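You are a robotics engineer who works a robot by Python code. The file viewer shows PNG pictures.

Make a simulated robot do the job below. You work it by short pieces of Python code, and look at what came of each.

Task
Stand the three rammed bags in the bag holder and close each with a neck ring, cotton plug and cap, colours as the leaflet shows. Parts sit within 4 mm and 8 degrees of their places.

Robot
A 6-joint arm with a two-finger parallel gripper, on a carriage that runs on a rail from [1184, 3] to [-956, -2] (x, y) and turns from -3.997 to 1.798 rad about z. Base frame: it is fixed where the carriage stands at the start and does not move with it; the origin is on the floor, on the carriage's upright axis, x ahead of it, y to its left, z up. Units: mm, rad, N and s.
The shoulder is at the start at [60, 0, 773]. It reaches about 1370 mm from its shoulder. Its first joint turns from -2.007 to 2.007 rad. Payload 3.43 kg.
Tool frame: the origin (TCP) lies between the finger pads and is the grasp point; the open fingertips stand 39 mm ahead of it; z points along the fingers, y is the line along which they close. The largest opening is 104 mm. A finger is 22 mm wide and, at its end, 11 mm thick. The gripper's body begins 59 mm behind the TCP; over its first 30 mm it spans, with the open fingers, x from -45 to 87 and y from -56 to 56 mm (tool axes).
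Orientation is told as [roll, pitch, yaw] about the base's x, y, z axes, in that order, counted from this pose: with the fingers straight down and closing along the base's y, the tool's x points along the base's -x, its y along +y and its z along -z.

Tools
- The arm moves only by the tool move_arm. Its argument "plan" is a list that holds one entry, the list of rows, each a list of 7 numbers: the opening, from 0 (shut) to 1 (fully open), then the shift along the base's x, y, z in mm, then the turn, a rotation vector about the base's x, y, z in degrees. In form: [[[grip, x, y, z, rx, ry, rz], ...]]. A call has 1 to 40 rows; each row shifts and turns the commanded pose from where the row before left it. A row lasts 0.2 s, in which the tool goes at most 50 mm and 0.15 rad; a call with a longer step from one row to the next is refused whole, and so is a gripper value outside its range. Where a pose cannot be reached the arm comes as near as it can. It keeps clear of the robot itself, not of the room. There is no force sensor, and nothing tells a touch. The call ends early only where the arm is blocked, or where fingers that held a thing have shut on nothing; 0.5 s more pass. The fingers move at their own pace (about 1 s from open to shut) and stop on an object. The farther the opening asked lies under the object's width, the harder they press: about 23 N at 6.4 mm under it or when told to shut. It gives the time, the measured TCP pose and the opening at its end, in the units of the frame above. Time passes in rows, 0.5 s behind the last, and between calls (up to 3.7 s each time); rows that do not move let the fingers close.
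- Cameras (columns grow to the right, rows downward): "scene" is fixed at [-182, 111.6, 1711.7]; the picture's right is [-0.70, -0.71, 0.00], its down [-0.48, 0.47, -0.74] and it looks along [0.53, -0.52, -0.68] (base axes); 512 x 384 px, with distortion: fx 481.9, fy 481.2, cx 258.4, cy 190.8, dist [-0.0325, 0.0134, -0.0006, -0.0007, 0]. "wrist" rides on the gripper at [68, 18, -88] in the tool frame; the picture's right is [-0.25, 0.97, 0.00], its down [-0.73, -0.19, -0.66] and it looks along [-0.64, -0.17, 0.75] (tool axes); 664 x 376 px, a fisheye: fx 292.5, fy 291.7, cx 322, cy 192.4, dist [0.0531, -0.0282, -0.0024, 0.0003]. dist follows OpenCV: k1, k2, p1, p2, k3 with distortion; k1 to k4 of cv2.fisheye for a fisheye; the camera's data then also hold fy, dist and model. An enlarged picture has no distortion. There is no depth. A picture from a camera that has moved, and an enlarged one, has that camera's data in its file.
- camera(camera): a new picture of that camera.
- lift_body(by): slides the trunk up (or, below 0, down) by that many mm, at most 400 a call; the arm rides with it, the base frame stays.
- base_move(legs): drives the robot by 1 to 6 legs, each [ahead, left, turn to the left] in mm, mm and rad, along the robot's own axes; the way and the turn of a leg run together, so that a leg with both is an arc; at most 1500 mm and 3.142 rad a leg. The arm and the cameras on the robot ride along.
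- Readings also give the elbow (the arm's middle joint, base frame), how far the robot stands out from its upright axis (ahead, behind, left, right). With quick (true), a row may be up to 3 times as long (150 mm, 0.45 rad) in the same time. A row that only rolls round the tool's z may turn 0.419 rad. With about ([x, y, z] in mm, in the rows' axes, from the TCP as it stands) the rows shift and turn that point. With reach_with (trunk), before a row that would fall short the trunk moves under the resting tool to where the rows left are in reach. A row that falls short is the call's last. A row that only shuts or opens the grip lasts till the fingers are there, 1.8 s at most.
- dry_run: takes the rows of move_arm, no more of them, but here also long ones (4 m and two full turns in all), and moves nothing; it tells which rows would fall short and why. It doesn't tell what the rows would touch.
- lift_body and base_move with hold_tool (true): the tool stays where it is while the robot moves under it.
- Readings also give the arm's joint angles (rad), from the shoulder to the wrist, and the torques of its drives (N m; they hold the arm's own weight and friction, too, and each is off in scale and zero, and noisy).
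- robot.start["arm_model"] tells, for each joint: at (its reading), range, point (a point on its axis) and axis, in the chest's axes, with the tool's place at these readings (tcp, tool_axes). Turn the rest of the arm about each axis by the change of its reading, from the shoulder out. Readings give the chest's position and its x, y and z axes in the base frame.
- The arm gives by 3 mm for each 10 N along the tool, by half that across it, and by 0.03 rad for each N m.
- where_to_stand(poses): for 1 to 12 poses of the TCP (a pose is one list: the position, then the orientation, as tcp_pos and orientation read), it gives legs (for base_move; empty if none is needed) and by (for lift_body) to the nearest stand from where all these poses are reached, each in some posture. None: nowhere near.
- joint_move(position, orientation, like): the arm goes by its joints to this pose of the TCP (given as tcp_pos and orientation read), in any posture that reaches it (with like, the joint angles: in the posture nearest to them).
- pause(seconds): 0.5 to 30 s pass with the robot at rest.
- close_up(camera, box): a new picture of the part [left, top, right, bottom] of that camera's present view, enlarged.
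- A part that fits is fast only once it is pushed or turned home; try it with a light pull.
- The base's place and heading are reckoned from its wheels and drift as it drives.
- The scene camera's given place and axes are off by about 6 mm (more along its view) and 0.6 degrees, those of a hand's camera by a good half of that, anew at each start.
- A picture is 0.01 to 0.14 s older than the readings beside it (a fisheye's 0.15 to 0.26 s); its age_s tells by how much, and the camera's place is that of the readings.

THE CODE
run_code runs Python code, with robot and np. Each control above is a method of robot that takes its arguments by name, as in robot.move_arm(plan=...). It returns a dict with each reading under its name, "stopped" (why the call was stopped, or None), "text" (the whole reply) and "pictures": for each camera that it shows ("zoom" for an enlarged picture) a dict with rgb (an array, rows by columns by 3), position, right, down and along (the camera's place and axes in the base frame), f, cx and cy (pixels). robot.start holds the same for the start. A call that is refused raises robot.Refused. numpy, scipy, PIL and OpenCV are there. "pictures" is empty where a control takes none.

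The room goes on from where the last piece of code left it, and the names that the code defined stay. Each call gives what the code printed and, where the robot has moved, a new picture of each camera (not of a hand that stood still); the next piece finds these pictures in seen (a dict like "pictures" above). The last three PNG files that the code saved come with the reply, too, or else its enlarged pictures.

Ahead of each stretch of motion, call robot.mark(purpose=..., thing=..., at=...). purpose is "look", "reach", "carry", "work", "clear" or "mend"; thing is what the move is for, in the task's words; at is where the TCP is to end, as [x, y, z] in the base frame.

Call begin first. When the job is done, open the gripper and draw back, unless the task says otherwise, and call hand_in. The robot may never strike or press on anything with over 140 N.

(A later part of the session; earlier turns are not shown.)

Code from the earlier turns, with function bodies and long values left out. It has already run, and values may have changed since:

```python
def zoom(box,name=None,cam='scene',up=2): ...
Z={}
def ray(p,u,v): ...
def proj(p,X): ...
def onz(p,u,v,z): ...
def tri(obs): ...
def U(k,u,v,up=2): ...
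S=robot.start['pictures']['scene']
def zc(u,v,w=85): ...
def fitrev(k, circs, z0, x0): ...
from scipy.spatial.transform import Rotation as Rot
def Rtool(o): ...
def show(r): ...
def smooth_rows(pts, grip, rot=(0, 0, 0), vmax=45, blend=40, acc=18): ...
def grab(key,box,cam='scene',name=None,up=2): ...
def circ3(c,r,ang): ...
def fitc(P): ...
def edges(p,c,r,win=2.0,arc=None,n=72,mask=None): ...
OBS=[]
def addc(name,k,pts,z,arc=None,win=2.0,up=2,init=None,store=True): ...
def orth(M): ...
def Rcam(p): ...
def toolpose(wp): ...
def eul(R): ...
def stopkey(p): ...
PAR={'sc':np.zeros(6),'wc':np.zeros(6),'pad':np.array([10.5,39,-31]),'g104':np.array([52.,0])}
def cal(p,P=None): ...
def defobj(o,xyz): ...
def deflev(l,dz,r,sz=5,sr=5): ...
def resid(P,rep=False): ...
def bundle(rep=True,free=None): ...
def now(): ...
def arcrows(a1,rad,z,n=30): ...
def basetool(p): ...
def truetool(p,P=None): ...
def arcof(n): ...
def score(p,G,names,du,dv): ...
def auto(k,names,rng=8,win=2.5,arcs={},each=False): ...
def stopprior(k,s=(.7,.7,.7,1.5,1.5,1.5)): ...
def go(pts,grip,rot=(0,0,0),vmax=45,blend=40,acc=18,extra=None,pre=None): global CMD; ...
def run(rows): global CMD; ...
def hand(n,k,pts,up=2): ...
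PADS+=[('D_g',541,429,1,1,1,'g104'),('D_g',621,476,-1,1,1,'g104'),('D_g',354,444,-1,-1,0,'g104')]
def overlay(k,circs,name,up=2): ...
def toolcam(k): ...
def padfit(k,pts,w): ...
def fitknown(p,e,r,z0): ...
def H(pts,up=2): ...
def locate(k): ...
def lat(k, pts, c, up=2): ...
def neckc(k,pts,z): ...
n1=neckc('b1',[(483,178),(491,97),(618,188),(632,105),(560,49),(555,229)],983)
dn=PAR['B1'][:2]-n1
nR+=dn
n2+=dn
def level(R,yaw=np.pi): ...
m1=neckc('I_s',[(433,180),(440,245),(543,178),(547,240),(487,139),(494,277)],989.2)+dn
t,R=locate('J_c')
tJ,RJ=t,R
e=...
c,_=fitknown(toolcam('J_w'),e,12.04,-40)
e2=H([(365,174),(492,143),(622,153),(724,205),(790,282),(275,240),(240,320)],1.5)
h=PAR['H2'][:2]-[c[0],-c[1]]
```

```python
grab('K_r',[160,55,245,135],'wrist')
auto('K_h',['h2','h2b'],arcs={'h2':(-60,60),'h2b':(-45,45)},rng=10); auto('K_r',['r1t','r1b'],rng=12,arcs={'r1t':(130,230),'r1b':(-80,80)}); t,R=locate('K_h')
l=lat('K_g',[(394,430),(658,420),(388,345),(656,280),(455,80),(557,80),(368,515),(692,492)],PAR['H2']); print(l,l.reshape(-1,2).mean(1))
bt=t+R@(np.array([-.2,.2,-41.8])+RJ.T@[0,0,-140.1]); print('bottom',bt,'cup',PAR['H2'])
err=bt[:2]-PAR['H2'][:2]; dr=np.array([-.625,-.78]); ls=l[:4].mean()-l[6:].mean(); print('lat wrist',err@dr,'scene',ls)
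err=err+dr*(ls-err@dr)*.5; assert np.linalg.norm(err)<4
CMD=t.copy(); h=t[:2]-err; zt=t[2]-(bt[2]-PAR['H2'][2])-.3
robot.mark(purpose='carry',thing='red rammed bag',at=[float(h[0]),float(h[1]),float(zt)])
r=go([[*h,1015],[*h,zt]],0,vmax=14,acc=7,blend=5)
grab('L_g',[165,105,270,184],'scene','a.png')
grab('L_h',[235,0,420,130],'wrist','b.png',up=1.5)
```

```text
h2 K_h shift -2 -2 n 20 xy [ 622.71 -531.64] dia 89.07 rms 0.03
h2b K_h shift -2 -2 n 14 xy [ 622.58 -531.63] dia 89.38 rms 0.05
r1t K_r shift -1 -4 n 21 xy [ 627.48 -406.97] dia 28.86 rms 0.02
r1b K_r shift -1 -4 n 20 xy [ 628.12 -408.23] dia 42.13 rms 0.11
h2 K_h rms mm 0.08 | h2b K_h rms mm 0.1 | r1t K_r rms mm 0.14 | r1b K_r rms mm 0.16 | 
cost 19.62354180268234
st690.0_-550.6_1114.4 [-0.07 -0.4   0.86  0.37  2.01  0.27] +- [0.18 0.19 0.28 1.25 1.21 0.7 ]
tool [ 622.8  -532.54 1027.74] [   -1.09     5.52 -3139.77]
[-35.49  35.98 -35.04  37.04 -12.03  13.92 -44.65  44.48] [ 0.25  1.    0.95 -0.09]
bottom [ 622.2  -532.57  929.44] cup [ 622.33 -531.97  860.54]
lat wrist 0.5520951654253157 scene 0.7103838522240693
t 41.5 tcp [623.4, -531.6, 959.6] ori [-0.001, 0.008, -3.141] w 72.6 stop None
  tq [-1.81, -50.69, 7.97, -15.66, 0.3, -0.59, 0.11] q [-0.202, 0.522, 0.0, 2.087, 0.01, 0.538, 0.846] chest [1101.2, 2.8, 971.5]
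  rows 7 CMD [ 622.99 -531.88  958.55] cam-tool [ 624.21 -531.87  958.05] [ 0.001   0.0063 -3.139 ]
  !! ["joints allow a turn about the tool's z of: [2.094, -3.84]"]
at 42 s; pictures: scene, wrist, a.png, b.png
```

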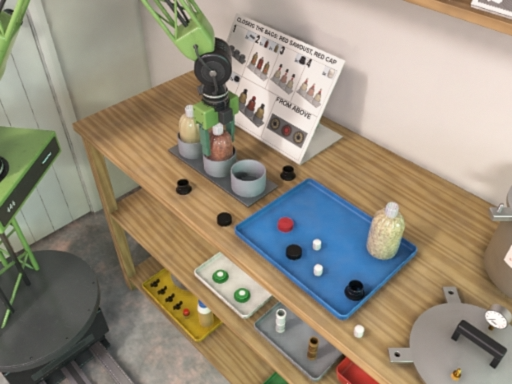

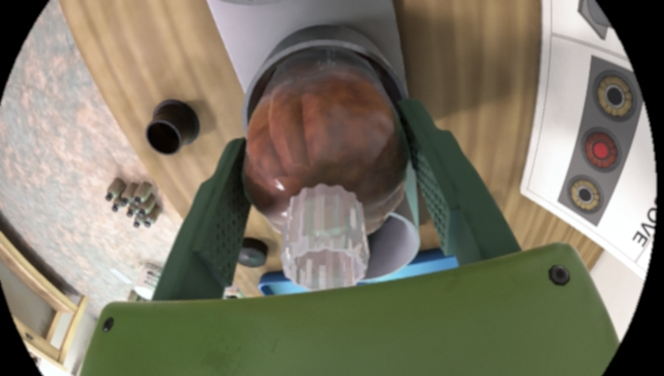

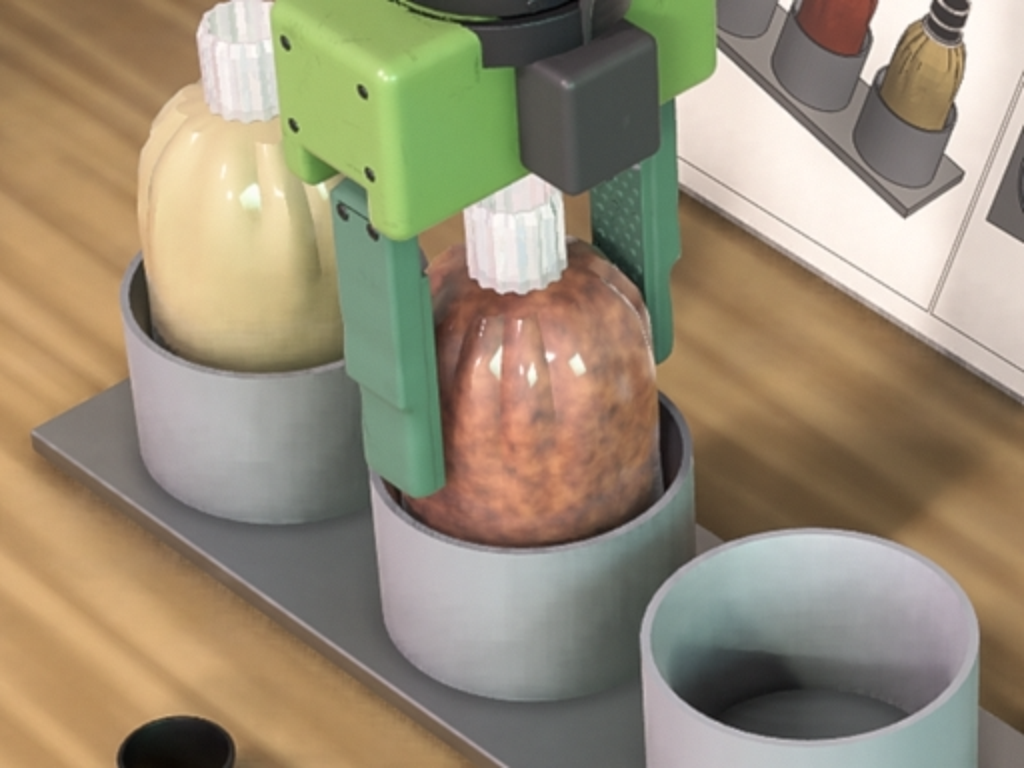

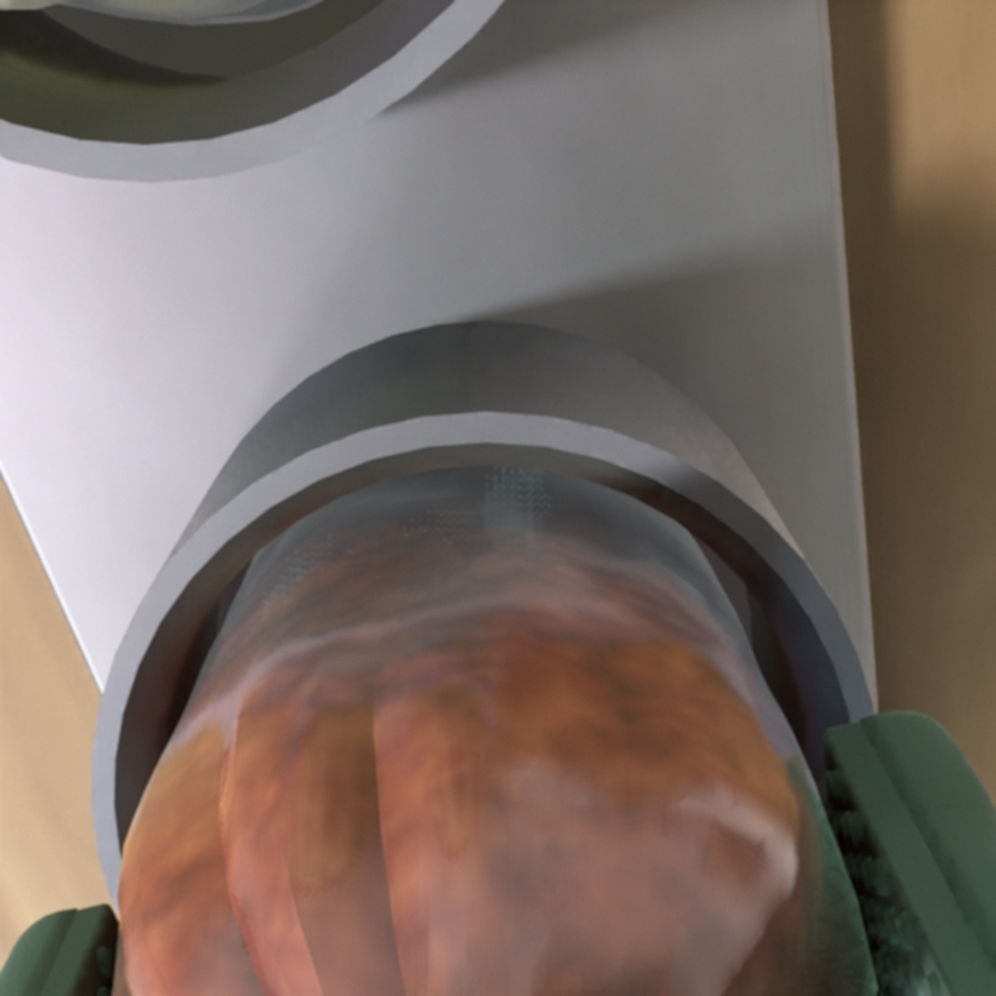

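```python
OBS[:]=[o for o in OBS if not(o[0]=='r1t' and o[1]=='K_r')]
auto('L_h',['h2','h2b'],arcs={'h2':(-70,70),'h2b':(-45,45)},rng=10); t,R=locate('L_h')
CMD=t.copy()
robot.mark(purpose='clear',thing='red rammed bag',at=[float(t[0]),float(t[1]),float(t[2])])
r=run([[.95,0,0,0,0,0,0]])
grab('M_n',[270,165,375,295],'wrist'); grab('M_h',[235,0,420,130],'wrist')
robot.mark(purpose='reach',thing='last rammed bag',at=[*map(float,n2),954])
r=go([[t[0],t[1],1045],[*n2,1045],[*n2,955.5]],.95,rot=level(R)*.6,blend=[45,40],vmax=48,acc=15)
grab('N_n',[270,165,375,295],'wrist','a.png',up=1.5); grab('N_w',[20,20,230,220],'wrist','b.png',up=1.5)
grab('N_s',[165,100,270,179],'scene','c.png')
```

```text
h2 L_h shift 1 -7 n 27 xy [ 624.16 -532.54] dia 87.45 rms 0.04
h2b L_h shift 1 -7 n 16 xy [ 623.65 -532.52] dia 88.18 rms 0.03
h2 L_h rms mm 0.09 | h2b L_h rms mm 0.07 | 
cost 16.67853779122563
st691.8_-549.5_1046.5 [-0.55  0.25  2.19  0.72  1.26 -0.  ] +- [0.13 0.12 0.58 1.38 1.19 1.5 ]
tool [ 623.06 -531.41  961.4 ] [   -0.7      5.89 -3140.01]
t 42.3 tcp [622.8, -531.1, 957.9] ori [0.0, 0.005, -3.141] w 98.6 stop None
  tq [-1.34, -50.14, 9.41, -16.77, 0.52, -0.59, 0.57] q [-0.202, 0.524, 0.0, 2.087, 0.009, 0.534, 0.848] chest [1101.2, 2.8, 971.4]
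  rows 1 CMD [ 623.06 -531.41  961.4 ] cam-tool [ 624.77 -530.72  957.73] [ 0.0001  0.0054 -3.1415]
  !! ["joints allow a turn about the tool's z of: [2.094, -3.84]"]
t 46.2 tcp [142.7, -605.1, 952.4] ori [-0.001, -0.001, -3.137] w 98.6 stop None
  tq [-1.33, -79.49, 9.65, -21.45, 0.3, -0.94, 0.04] q [0.094, 1.056, 0.0, 0.841, -0.002, 1.244, 0.56] chest [1101.3, 2.8, 971.4]
  rows 17 CMD [ 143.17 -605.62  955.5 ] cam-tool [ 144.1  -604.32  952.83] [-0.0024 -0.0028 -3.1382]
  !! ["joints allow a turn about the tool's z of: [2.443, -3.491]"]
at 46 s; pictures: scene, wrist, a.png, b.png, c.png
```

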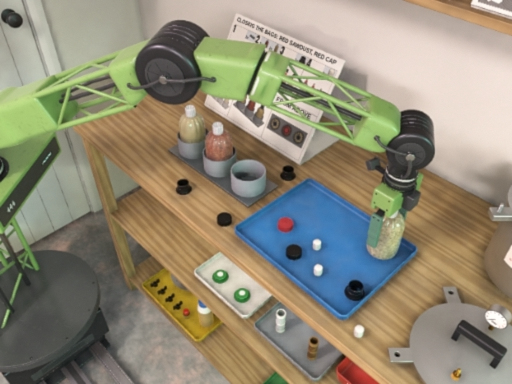

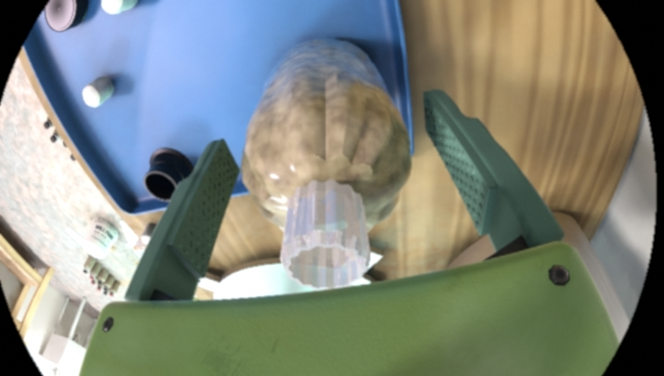

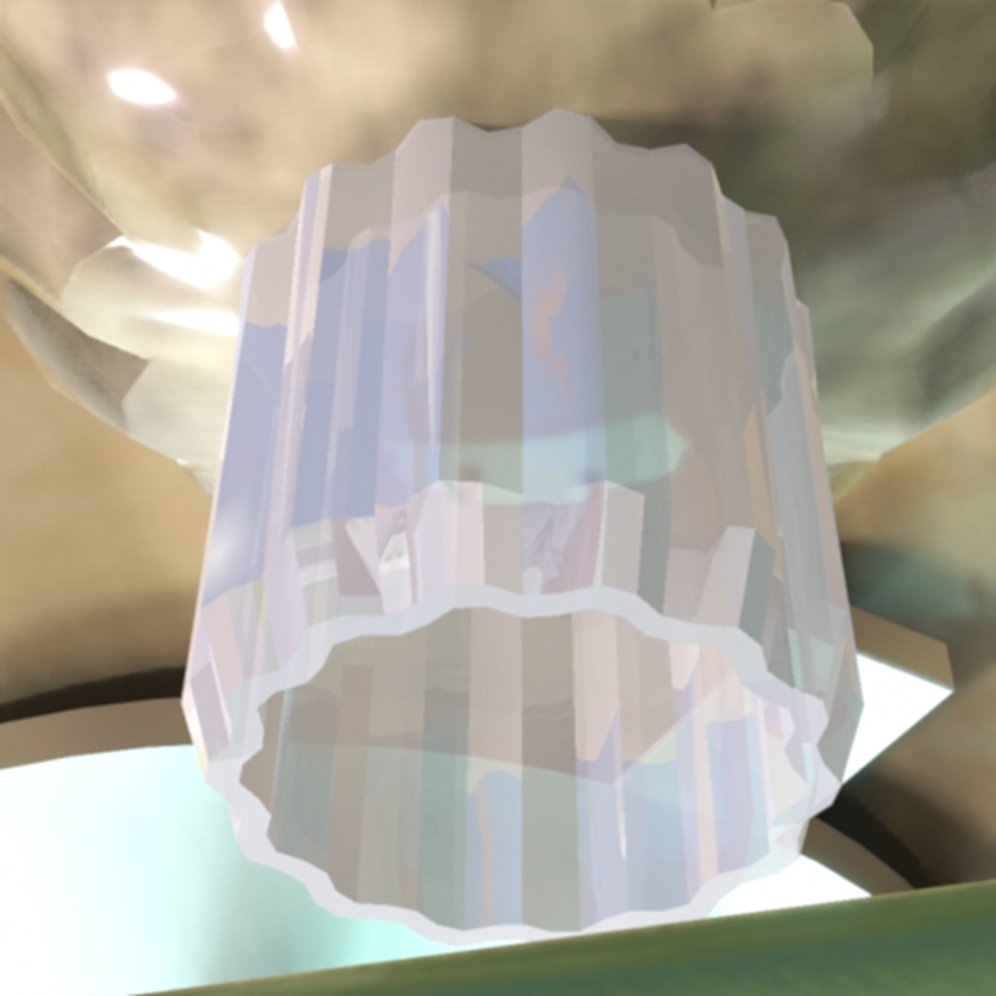

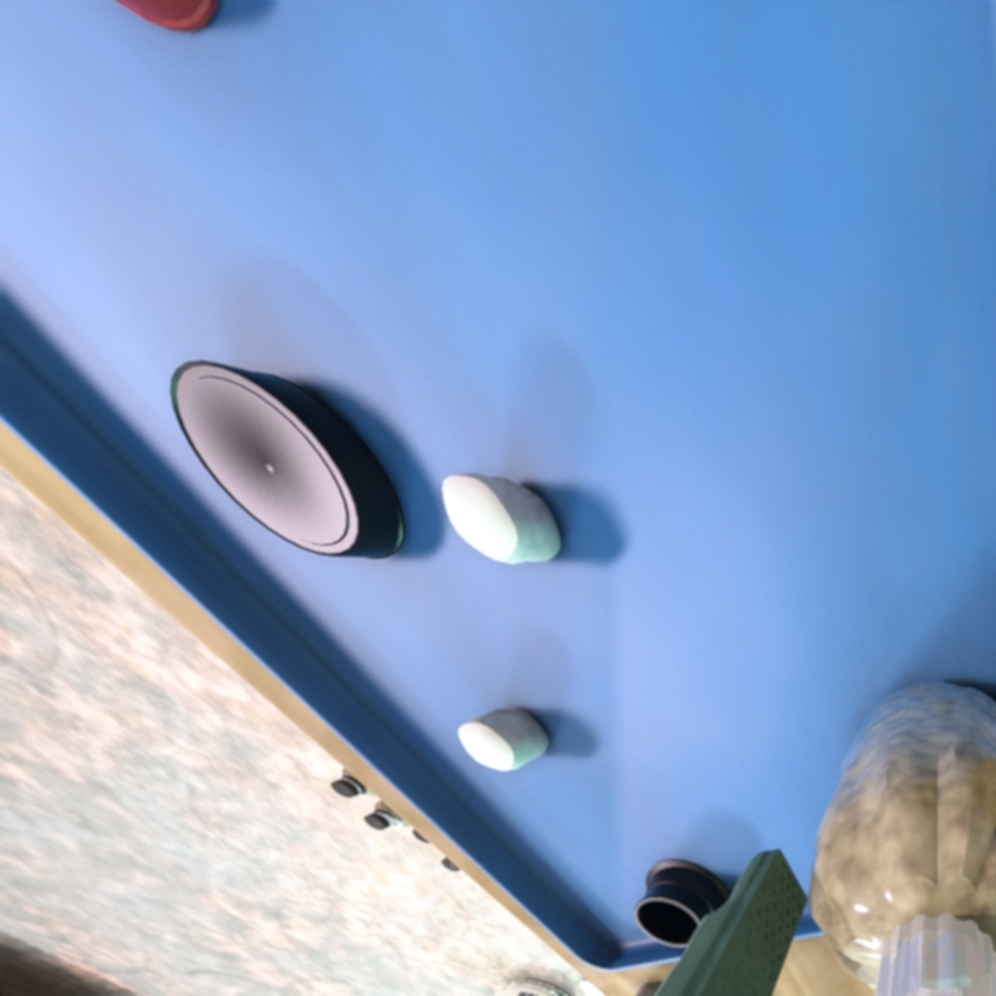

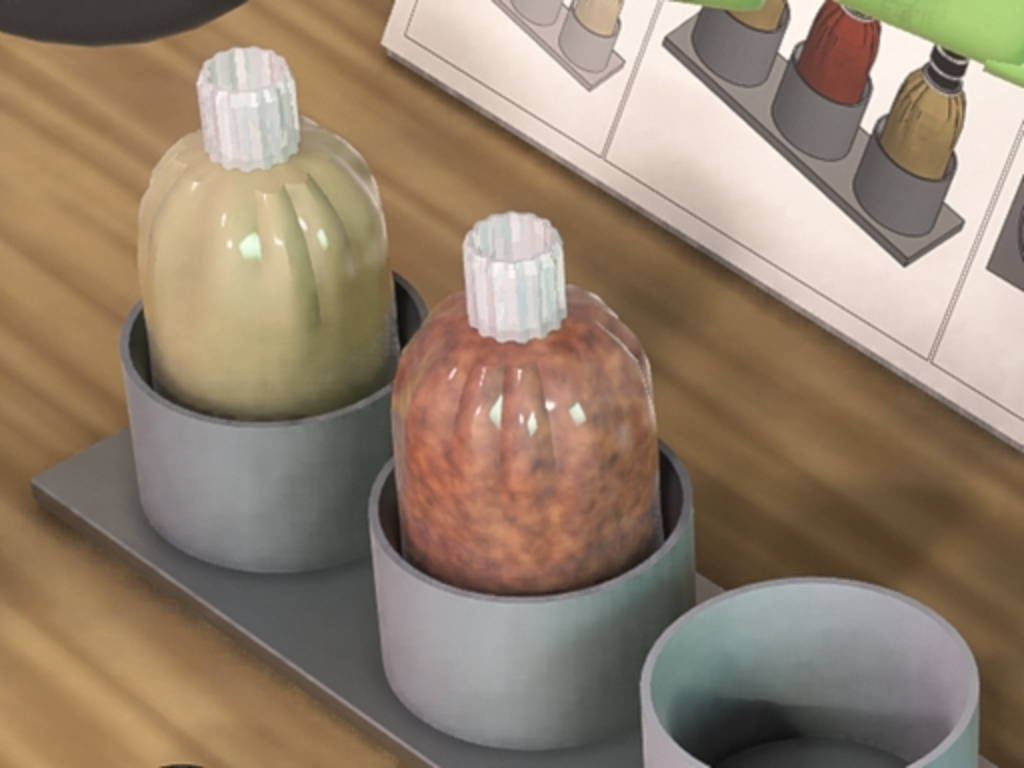

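```python
def locate(k,s=(1,1,.5,1.5,1.5,1.5)):
    stopprior(k,s); sk=stopkey(Z[k])
    allo=OBS[:]; allp=PADS[:]
    OBS[:]=[o for o in allo if 'wpose' in Z[o[1]] and stopkey(Z[o[1]])==sk]; PADS[:]=[o for o in allp if stopkey(Z[o[0]])==sk]
    try: bundle(rep=True,free=[sk])
    finally: OBS[:]=allo; PADS[:]=allp
    t,R=truetool(Z[k]); print('tool',t,eul(R)*1000); return t,R
auto('N_w',['c1t','c1b'],rng=10,arcs={'c1t':(130,230),'c1b':(-50,50)})
grab('N_r',[135,135,215,215],'wrist'); auto('N_r',['r3t','r3b'],rng=12,arcs={'r3t':(150,260),'r3b':(-80,0)})
t,R=locate('N_w'); RN=R
m2=neckc('N_s',[(463,255),(468,315),(564,250),(567,310),(513,212),(517,343)],989.2)+dn; print('bag2',m2,'cup',PAR['H2'])
e=H([(455,585),(610,586),(740,628),(822,705),(838,790),(797,860),(712,915),(455,943),(335,913),(245,855),(208,780),(232,695),(315,625)],1.5)
c,_=fitknown(toolcam('N_n'),e,12.04,-40); print(c,_,t+R@c)
CMD=t.copy(); h=PAR['H3'][:2]-[c[0],0]
robot.mark(purpose='reach',thing='last rammed bag',at=[*map(float,n2),953])
r=run([[0,0,0,0,0,0,0]]); assert 68<r['gripper_width']<76
robot.mark(purpose='carry',thing='last rammed bag',at=[float(h[0]),float(h[1]),959])
r=go([[t[0],t[1],1030],[h[0],h[1],1025]],0,blend=45,vmax=42,acc=14)
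grab('O_h',[235,0,420,130],'wrist','a.png',up=1.5); grab('O_n',[270,165,375,295],'wrist','c.png',up=1.5)
grab('O_g',[195,118,300,197],'scene','b.png')
```

```text
c1t N_w shift -4 -3 n 17 xy [ 277.27 -448.09] dia 32.74 rms 0.2
c1b N_w shift -4 -3 n 18 xy [ 276.07 -449.63] dia 37.36 rms 0.13
r3t N_r shift -7 -8 n 20 xy [ 112.62 -462.15] dia 28.84 rms 0.02
r3b N_r few
c1t N_w rms mm 0.36 | c1b N_w rms mm 0.22 | r3t N_r rms mm 0.14 | 
cost 36.229480969357525
st212.5_-622.2_1040.6 [-1.71 -0.56  0.06  0.97 -1.13 -0.19] +- [0.3  0.26 0.25 1.42 1.16 1.19]
tool [ 141.34 -605.46  952.57] [   -2.69    -0.75 -3137.79]
bag2 [ 621.15 -531.24] cup [ 622.33 -531.97  860.54]
[  0.69   0.67 -41.68] 0.0679821406994006 [ 142.06 -606.24  994.25]
t 47.3 tcp [142.7, -605.6, 951.4] ori [-0.003, -0.001, -3.137] w 72.8 stop None
  tq [-0.5, -80.61, 7.17, -22.25, 0.59, -0.7, 0.19] q [0.094, 1.058, 0.0, 0.84, -0.005, 1.246, 0.562] chest [1101.2, 2.7, 971.4]
  rows 1 CMD [ 141.34 -605.46  952.57] cam-tool [ 143.04 -605.46  951.77] [-0.0047  0.0002 -3.1376]
  !! ["joints allow a turn about the tool's z of: [2.443, -3.491]"]
t 50.6 tcp [512.9, -533.7, 1022.9] ori [-0.003, -0.001, -3.137] w 72.8 stop None
  tq [-0.77, -54.14, 9.93, -20.65, 0.59, -0.27, 0.03] q [-0.093, 0.529, 0.0, 1.862, -0.005, 0.752, 0.75] chest [1101.1, 2.6, 971.4]
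  rows 14 CMD [ 511.61 -533.26 1025.  ] cam-tool [ 513.17 -533.52 1023.42] [-0.0031 -0.0009 -3.1388]
  !! ["joints allow a turn about the tool's z of: [2.269, -3.665]"]
at 51 s; pictures: scene, wrist, a.png, c.png, b.png
```

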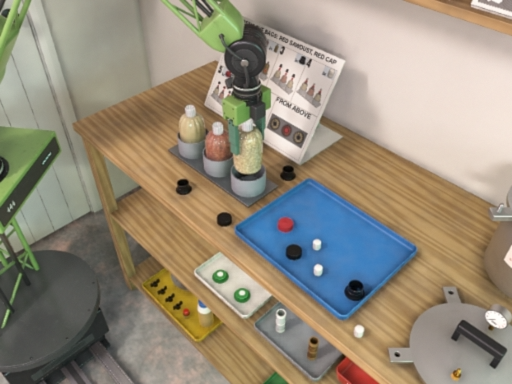

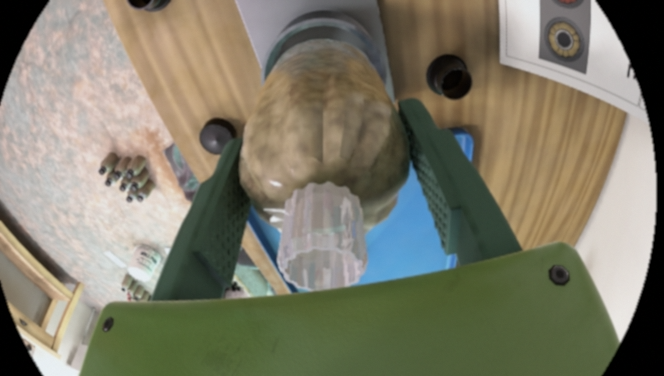

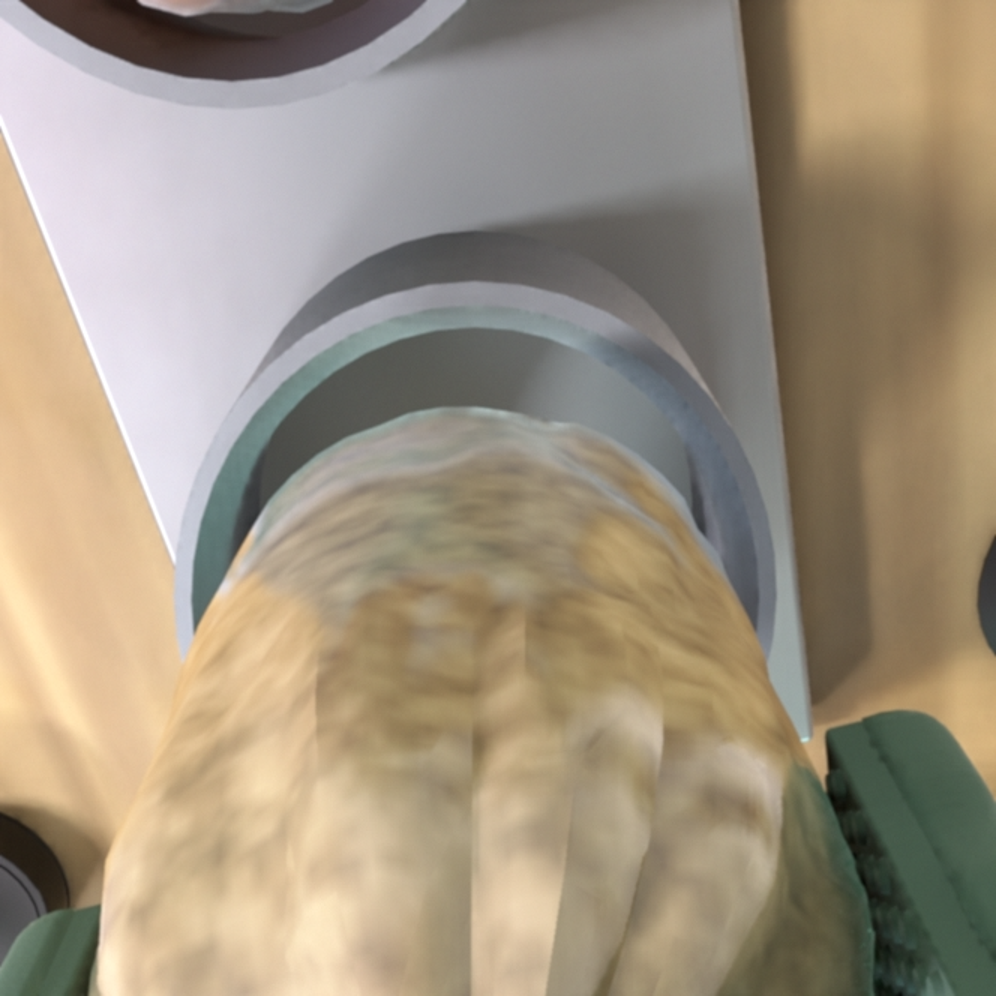

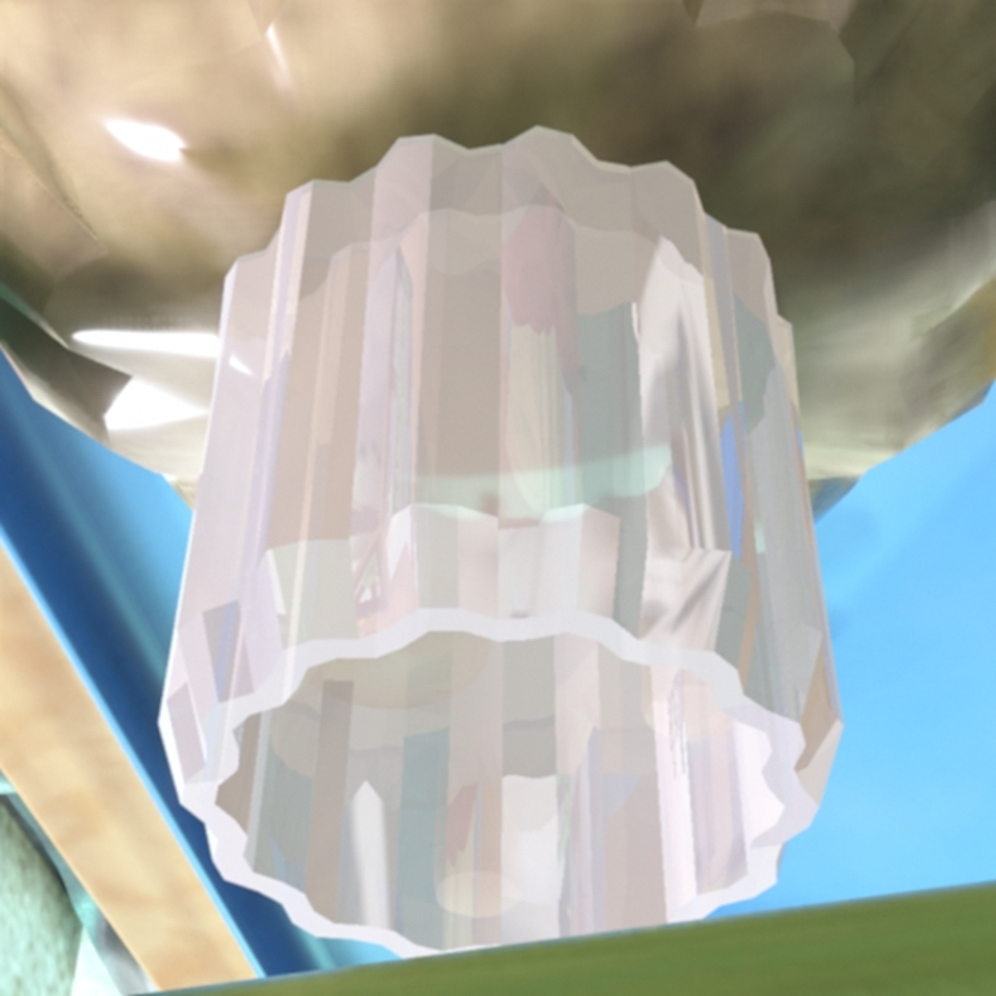

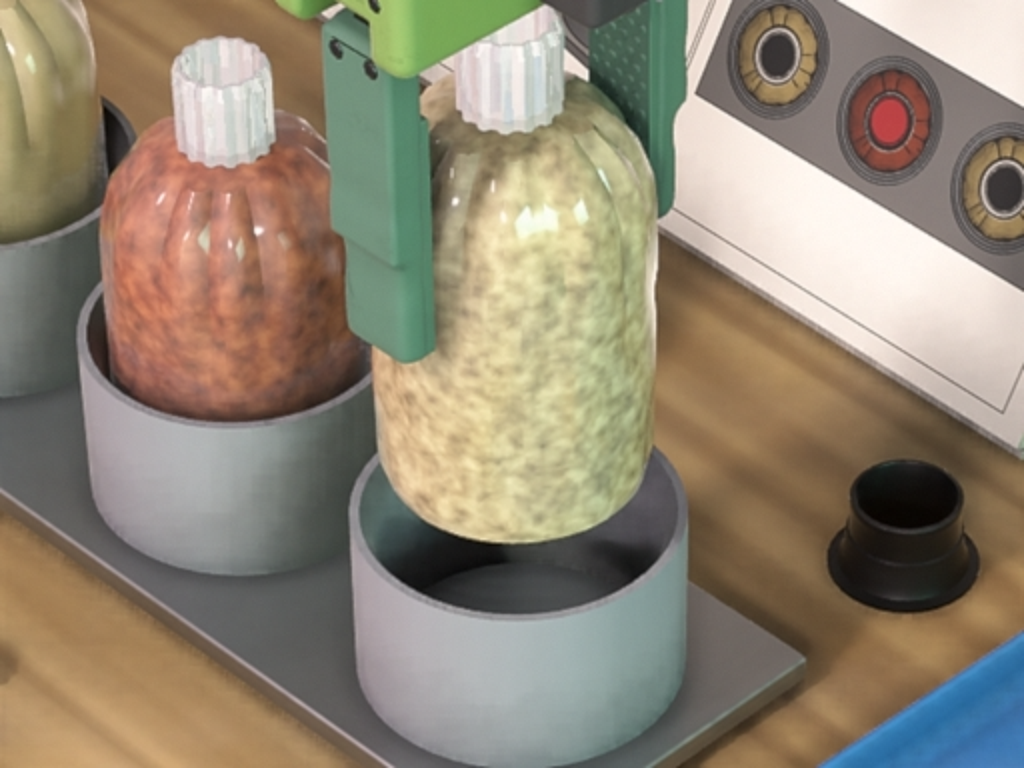

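```python
OBS[:]=[o for o in OBS if not o[1].startswith('N_')]
grab('O_r',[410,40,490,115],'wrist')
auto('O_h',['h3','h3b'],arcs={'h3':(-60,60),'h3b':(-45,45)},rng=10); auto('O_r',['r2b'],rng=14,arcs={'r2b':(-85,85)}); t,R=locate('O_h')
l=lat('O_g',[(378,440),(654,430),(373,355),(658,280),(456,90),(563,90),(349,520),(688,515)],PAR['H3']); print(l,l.reshape(-1,2).mean(1))
e=H([(430,608),(586,611),(716,655),(798,730),(815,815),(774,885),(420,957),(310,935),(220,878),(184,803),(207,718),(290,648)],1.5)
c,_=fitknown(toolcam('O_n'),e,12.04,-40); print(c,_)
bt=t+R@(c+RN.T@[0,0,-140.1]); print('bottom',bt,'cup',PAR['H3'])
err=bt[:2]-PAR['H3'][:2]; dr=np.array([-.68,-.73]); ls=l[:4].mean()-l[6:].mean(); print('lat wrist',err@dr,'scene',ls)
err=err+dr*(ls-err@dr)*.5; assert np.linalg.norm(err)<4
CMD=t.copy(); h=t[:2]-err; zt=t[2]-(bt[2]-PAR['H3'][2])-.3
robot.mark(purpose='carry',thing='last rammed bag',at=[float(h[0]),float(h[1]),float(zt)])
r=go([[*h,1013],[*h,zt]],0,vmax=14,acc=7,blend=5)
assert abs(r['tcp_pos'][2]-zt)<2.5
robot.mark(purpose='clear',thing='last rammed bag',at=[float(h[0]),float(h[1]),float(zt)])
r=run([[.9,0,0,0,0,0,0]])
grab('P_g',[195,118,300,197],'scene','a.png')
grab('P_w',[170,60,520,330],'wrist','b.png'); grab('P_n',[270,165,375,295],'wrist'); grab('P_h',[235,0,420,130],'wrist')
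padfit('I_w',[(x/1.5*2,y/1.5*2,a,b,c) for x,y,a,b,c in [(641,372,1,1,1),(641,458,-1,1,1),(803,589,1,1,0),(778,697,-1,1,0),(194,481,1,-1,1),(232,552,-1,-1,1),(62,720,1,-1,0),(141,793,-1,-1,0)]],99.3)
```

```text
h3 O_h shift -6 -10 n 10 xy [ 515.22 -533.3 ] dia 87.89 rms 0.05
h3b O_h shift -6 -10 n 17 xy [ 514.79 -533.48] dia 88.94 rms 0.03
r2b O_r shift -4 -14 n 29 xy [ 476.65 -643.92] dia 42.58 rms 0.04
h3 O_h rms mm 0.09 | h3b O_h rms mm 0.05 | r2b O_r rms mm 0.06 | 
cost 22.98694931453937
st581.4_-551.5_1111.3 [-1.96  0.32  0.64 -0.79  3.05 -0.86] +- [0.19 0.24 0.33 1.42 1.37 0.85]
tool [ 511.01 -533.34 1023.67] [   -2.25    -3.99 -3138.76]
[-36.02  35.49 -36.37  36.15 -13.47  12.58 -44.5   44.63] [-0.26 -0.11 -0.45  0.06]
[  0.52  -0.33 -42.42] 0.18626425501114027
bottom [ 511.24 -533.16  925.99] cup [ 512.3  -533.26  860.54]
lat wrist 0.6481154413670016 scene -0.25037682464886757
t 52.2 tcp [513.7, -533.6, 958.5] ori [-0.003, -0.001, -3.137] w 72.8 stop None
  tq [-1.45, -58.95, 9.88, -17.01, 0.74, -0.77, 0.22] q [-0.093, 0.595, 0.0, 1.915, -0.005, 0.634, 0.752] chest [1101.1, 2.7, 971.4]
  rows 7 CMD [ 511.76 -533.76  957.92] cam-tool [ 513.12 -533.02  957.9 ] [-0.0048 -0.0001 -3.138 ]
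  !! ["joints allow a turn about the tool's z of: [2.269, -3.665]"]
t 53.0 tcp [513.7, -533.5, 958.8] ori [-0.003, -0.001, -3.137] w 93.1 stop None
  tq [-2.57, -56.21, 10.31, -17.11, 0.8, -1.04, 0.23] q [-0.093, 0.595, 0.0, 1.915, -0.005, 0.634, 0.752] chest [1101.2, 2.8, 971.4]
  rows 1 CMD [ 511.76 -533.76  957.92] cam-tool [ 513.19 -532.94  958.22] [-0.0046 -0.0005 -3.138 ]
  !! ["joints allow a turn about the tool's z of: [2.269, -3.665]"]
half gap, dz, dy [51.17 -0.88 -0.31] px [ 0.43 -0.41  1.57  2.4  -1.59 -1.25  0.76  0.81 -1.39  0.03 -0.22  0.01
  1.56 -0.94 -0.58  1.09]
at 53 s; pictures: scene, wrist, a.png, b.png
```

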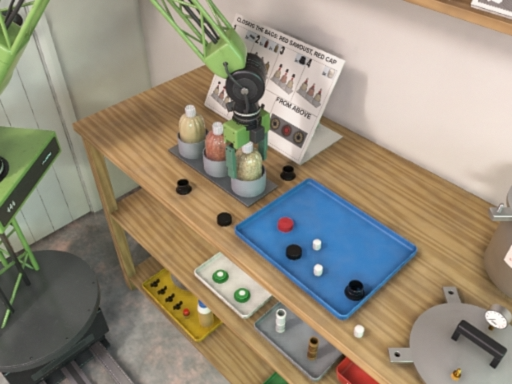

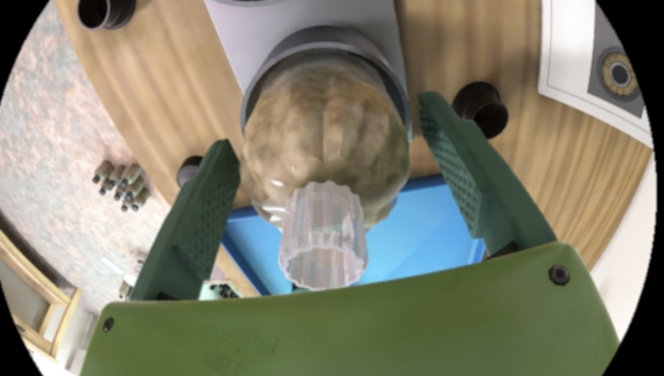

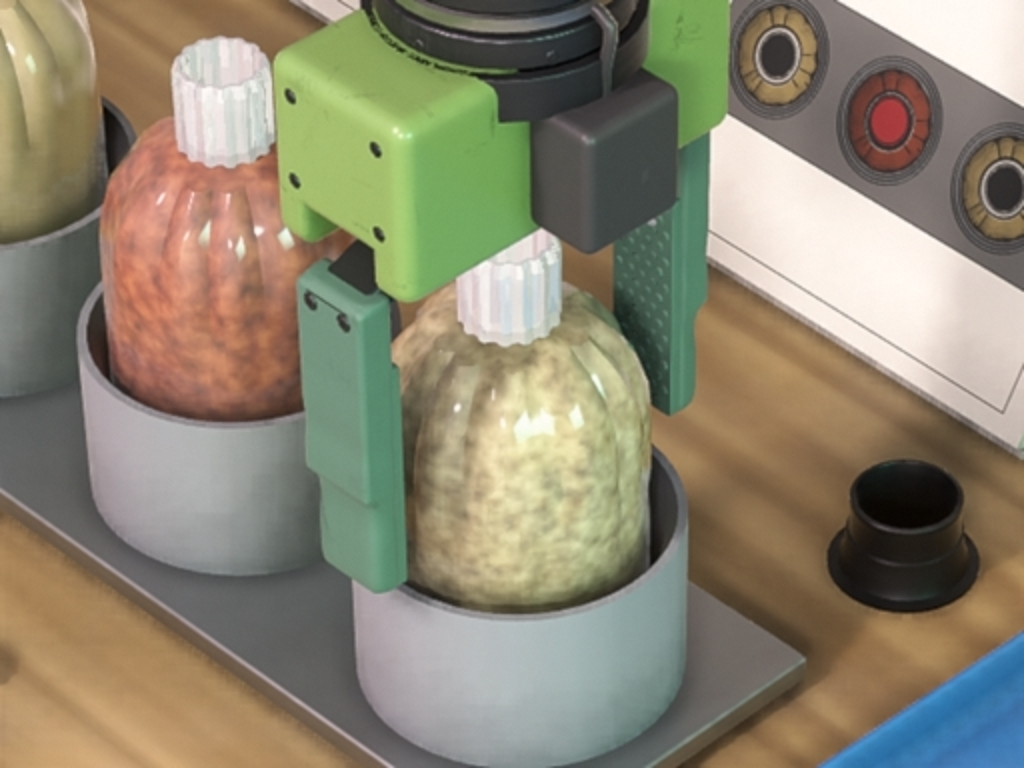

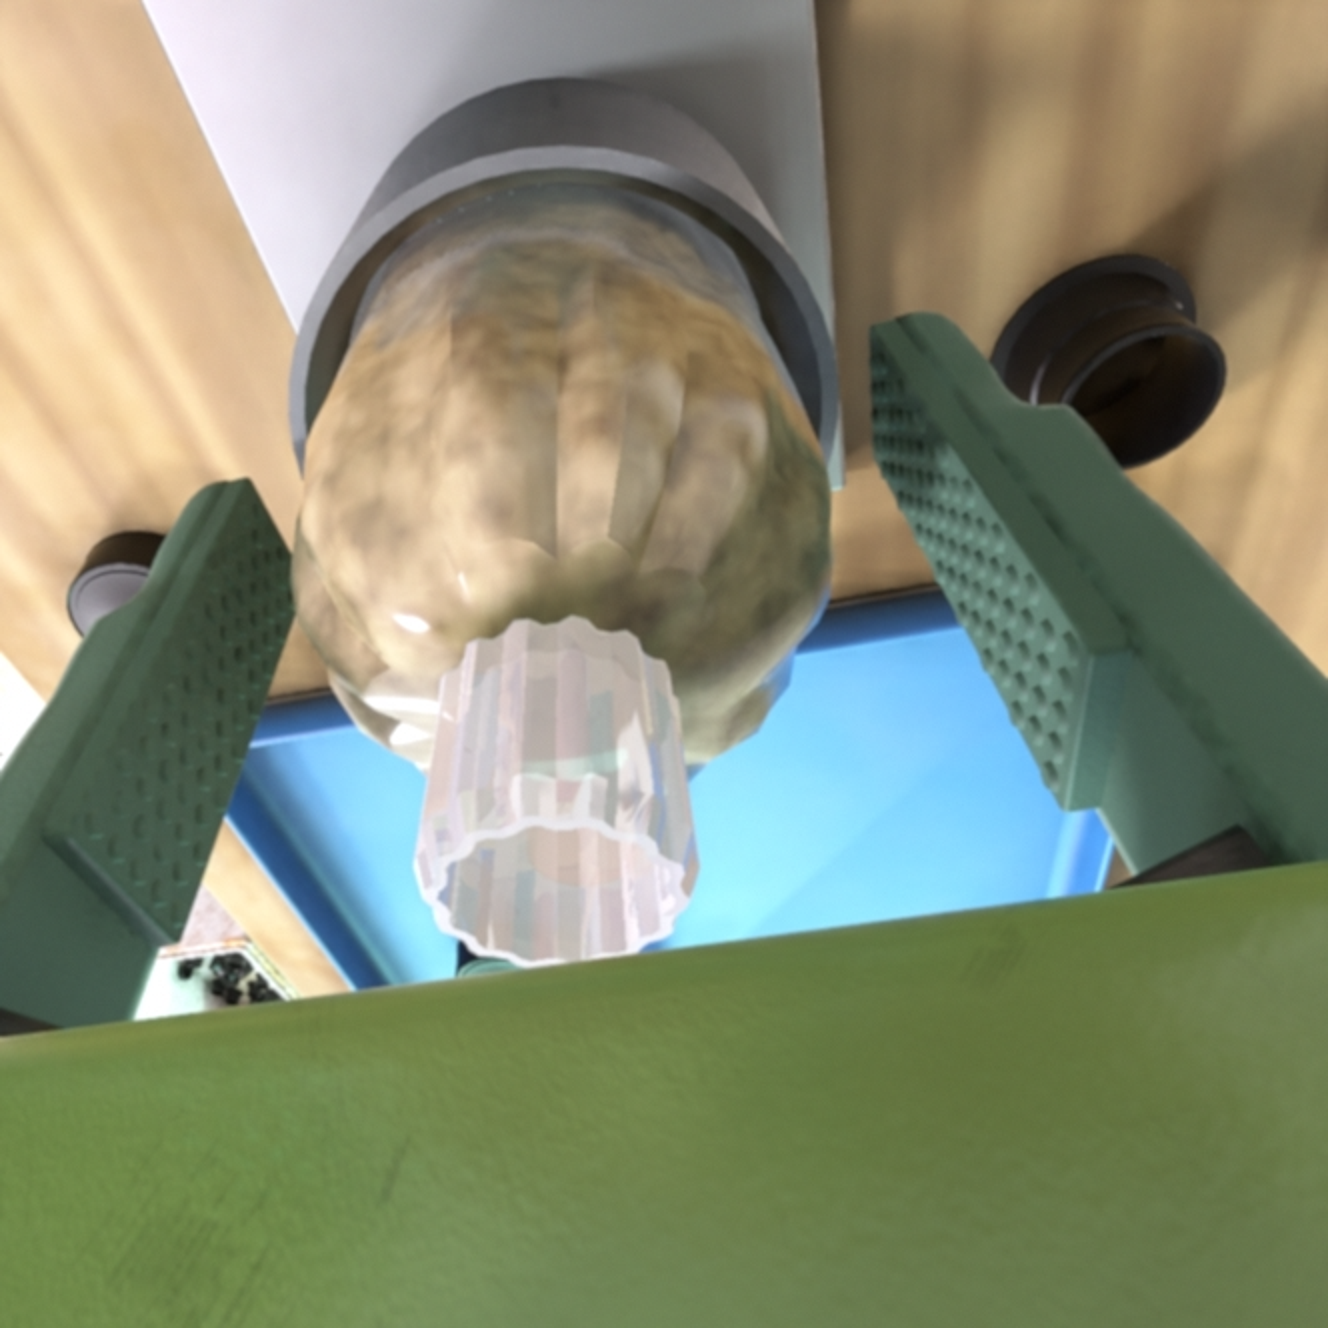

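```python
CMD=np.array([512.2,-533.4,958.8]); p=PAR['R2']
robot.mark(purpose='reach',thing='first neck ring',at=[float(p[0]),float(p[1]),890])
gf=lambda a,b,s0,s1:(lambda s:a+(b-a)*np.clip((s-s0)/(s1-s0),0,1))
r=go([[456,-534,1008],[462,-646,1004],[p[0],p[1],950],[p[0],p[1],915]],gf(.9,.48,.3,.7),blend=[25,35,20],vmax=36,acc=14)
grab('Q_w',[225,70,435,280],'wrist','a.png')
grab('Q_g',[245,120,330,184+10],'scene','b.png')
grab('Q_s',[175,92,280,171],'scene','c.png')
```

```text
t 55.5 tcp [474.5, -643.7, 915.6] ori [0.0, -0.001, -3.137] w 49.9 stop None
  tq [-2.01, -63.65, 7.26, -19.68, 0.78, -0.94, 0.28] q [-0.159, 0.747, 0.0, 1.679, -0.003, 0.716, 0.815] chest [1101.3, 2.8, 971.4]
  rows 10 CMD [ 473.75 -644.    915.  ] cam-tool [ 474.77 -643.8   915.28] [-0.0008 -0.0025 -3.1406]
  !! ["joints allow a turn about the tool's z of: [2.094, -3.84]"]
at 55 s; pictures: scene, wrist, a.png, b.png, c.png
```

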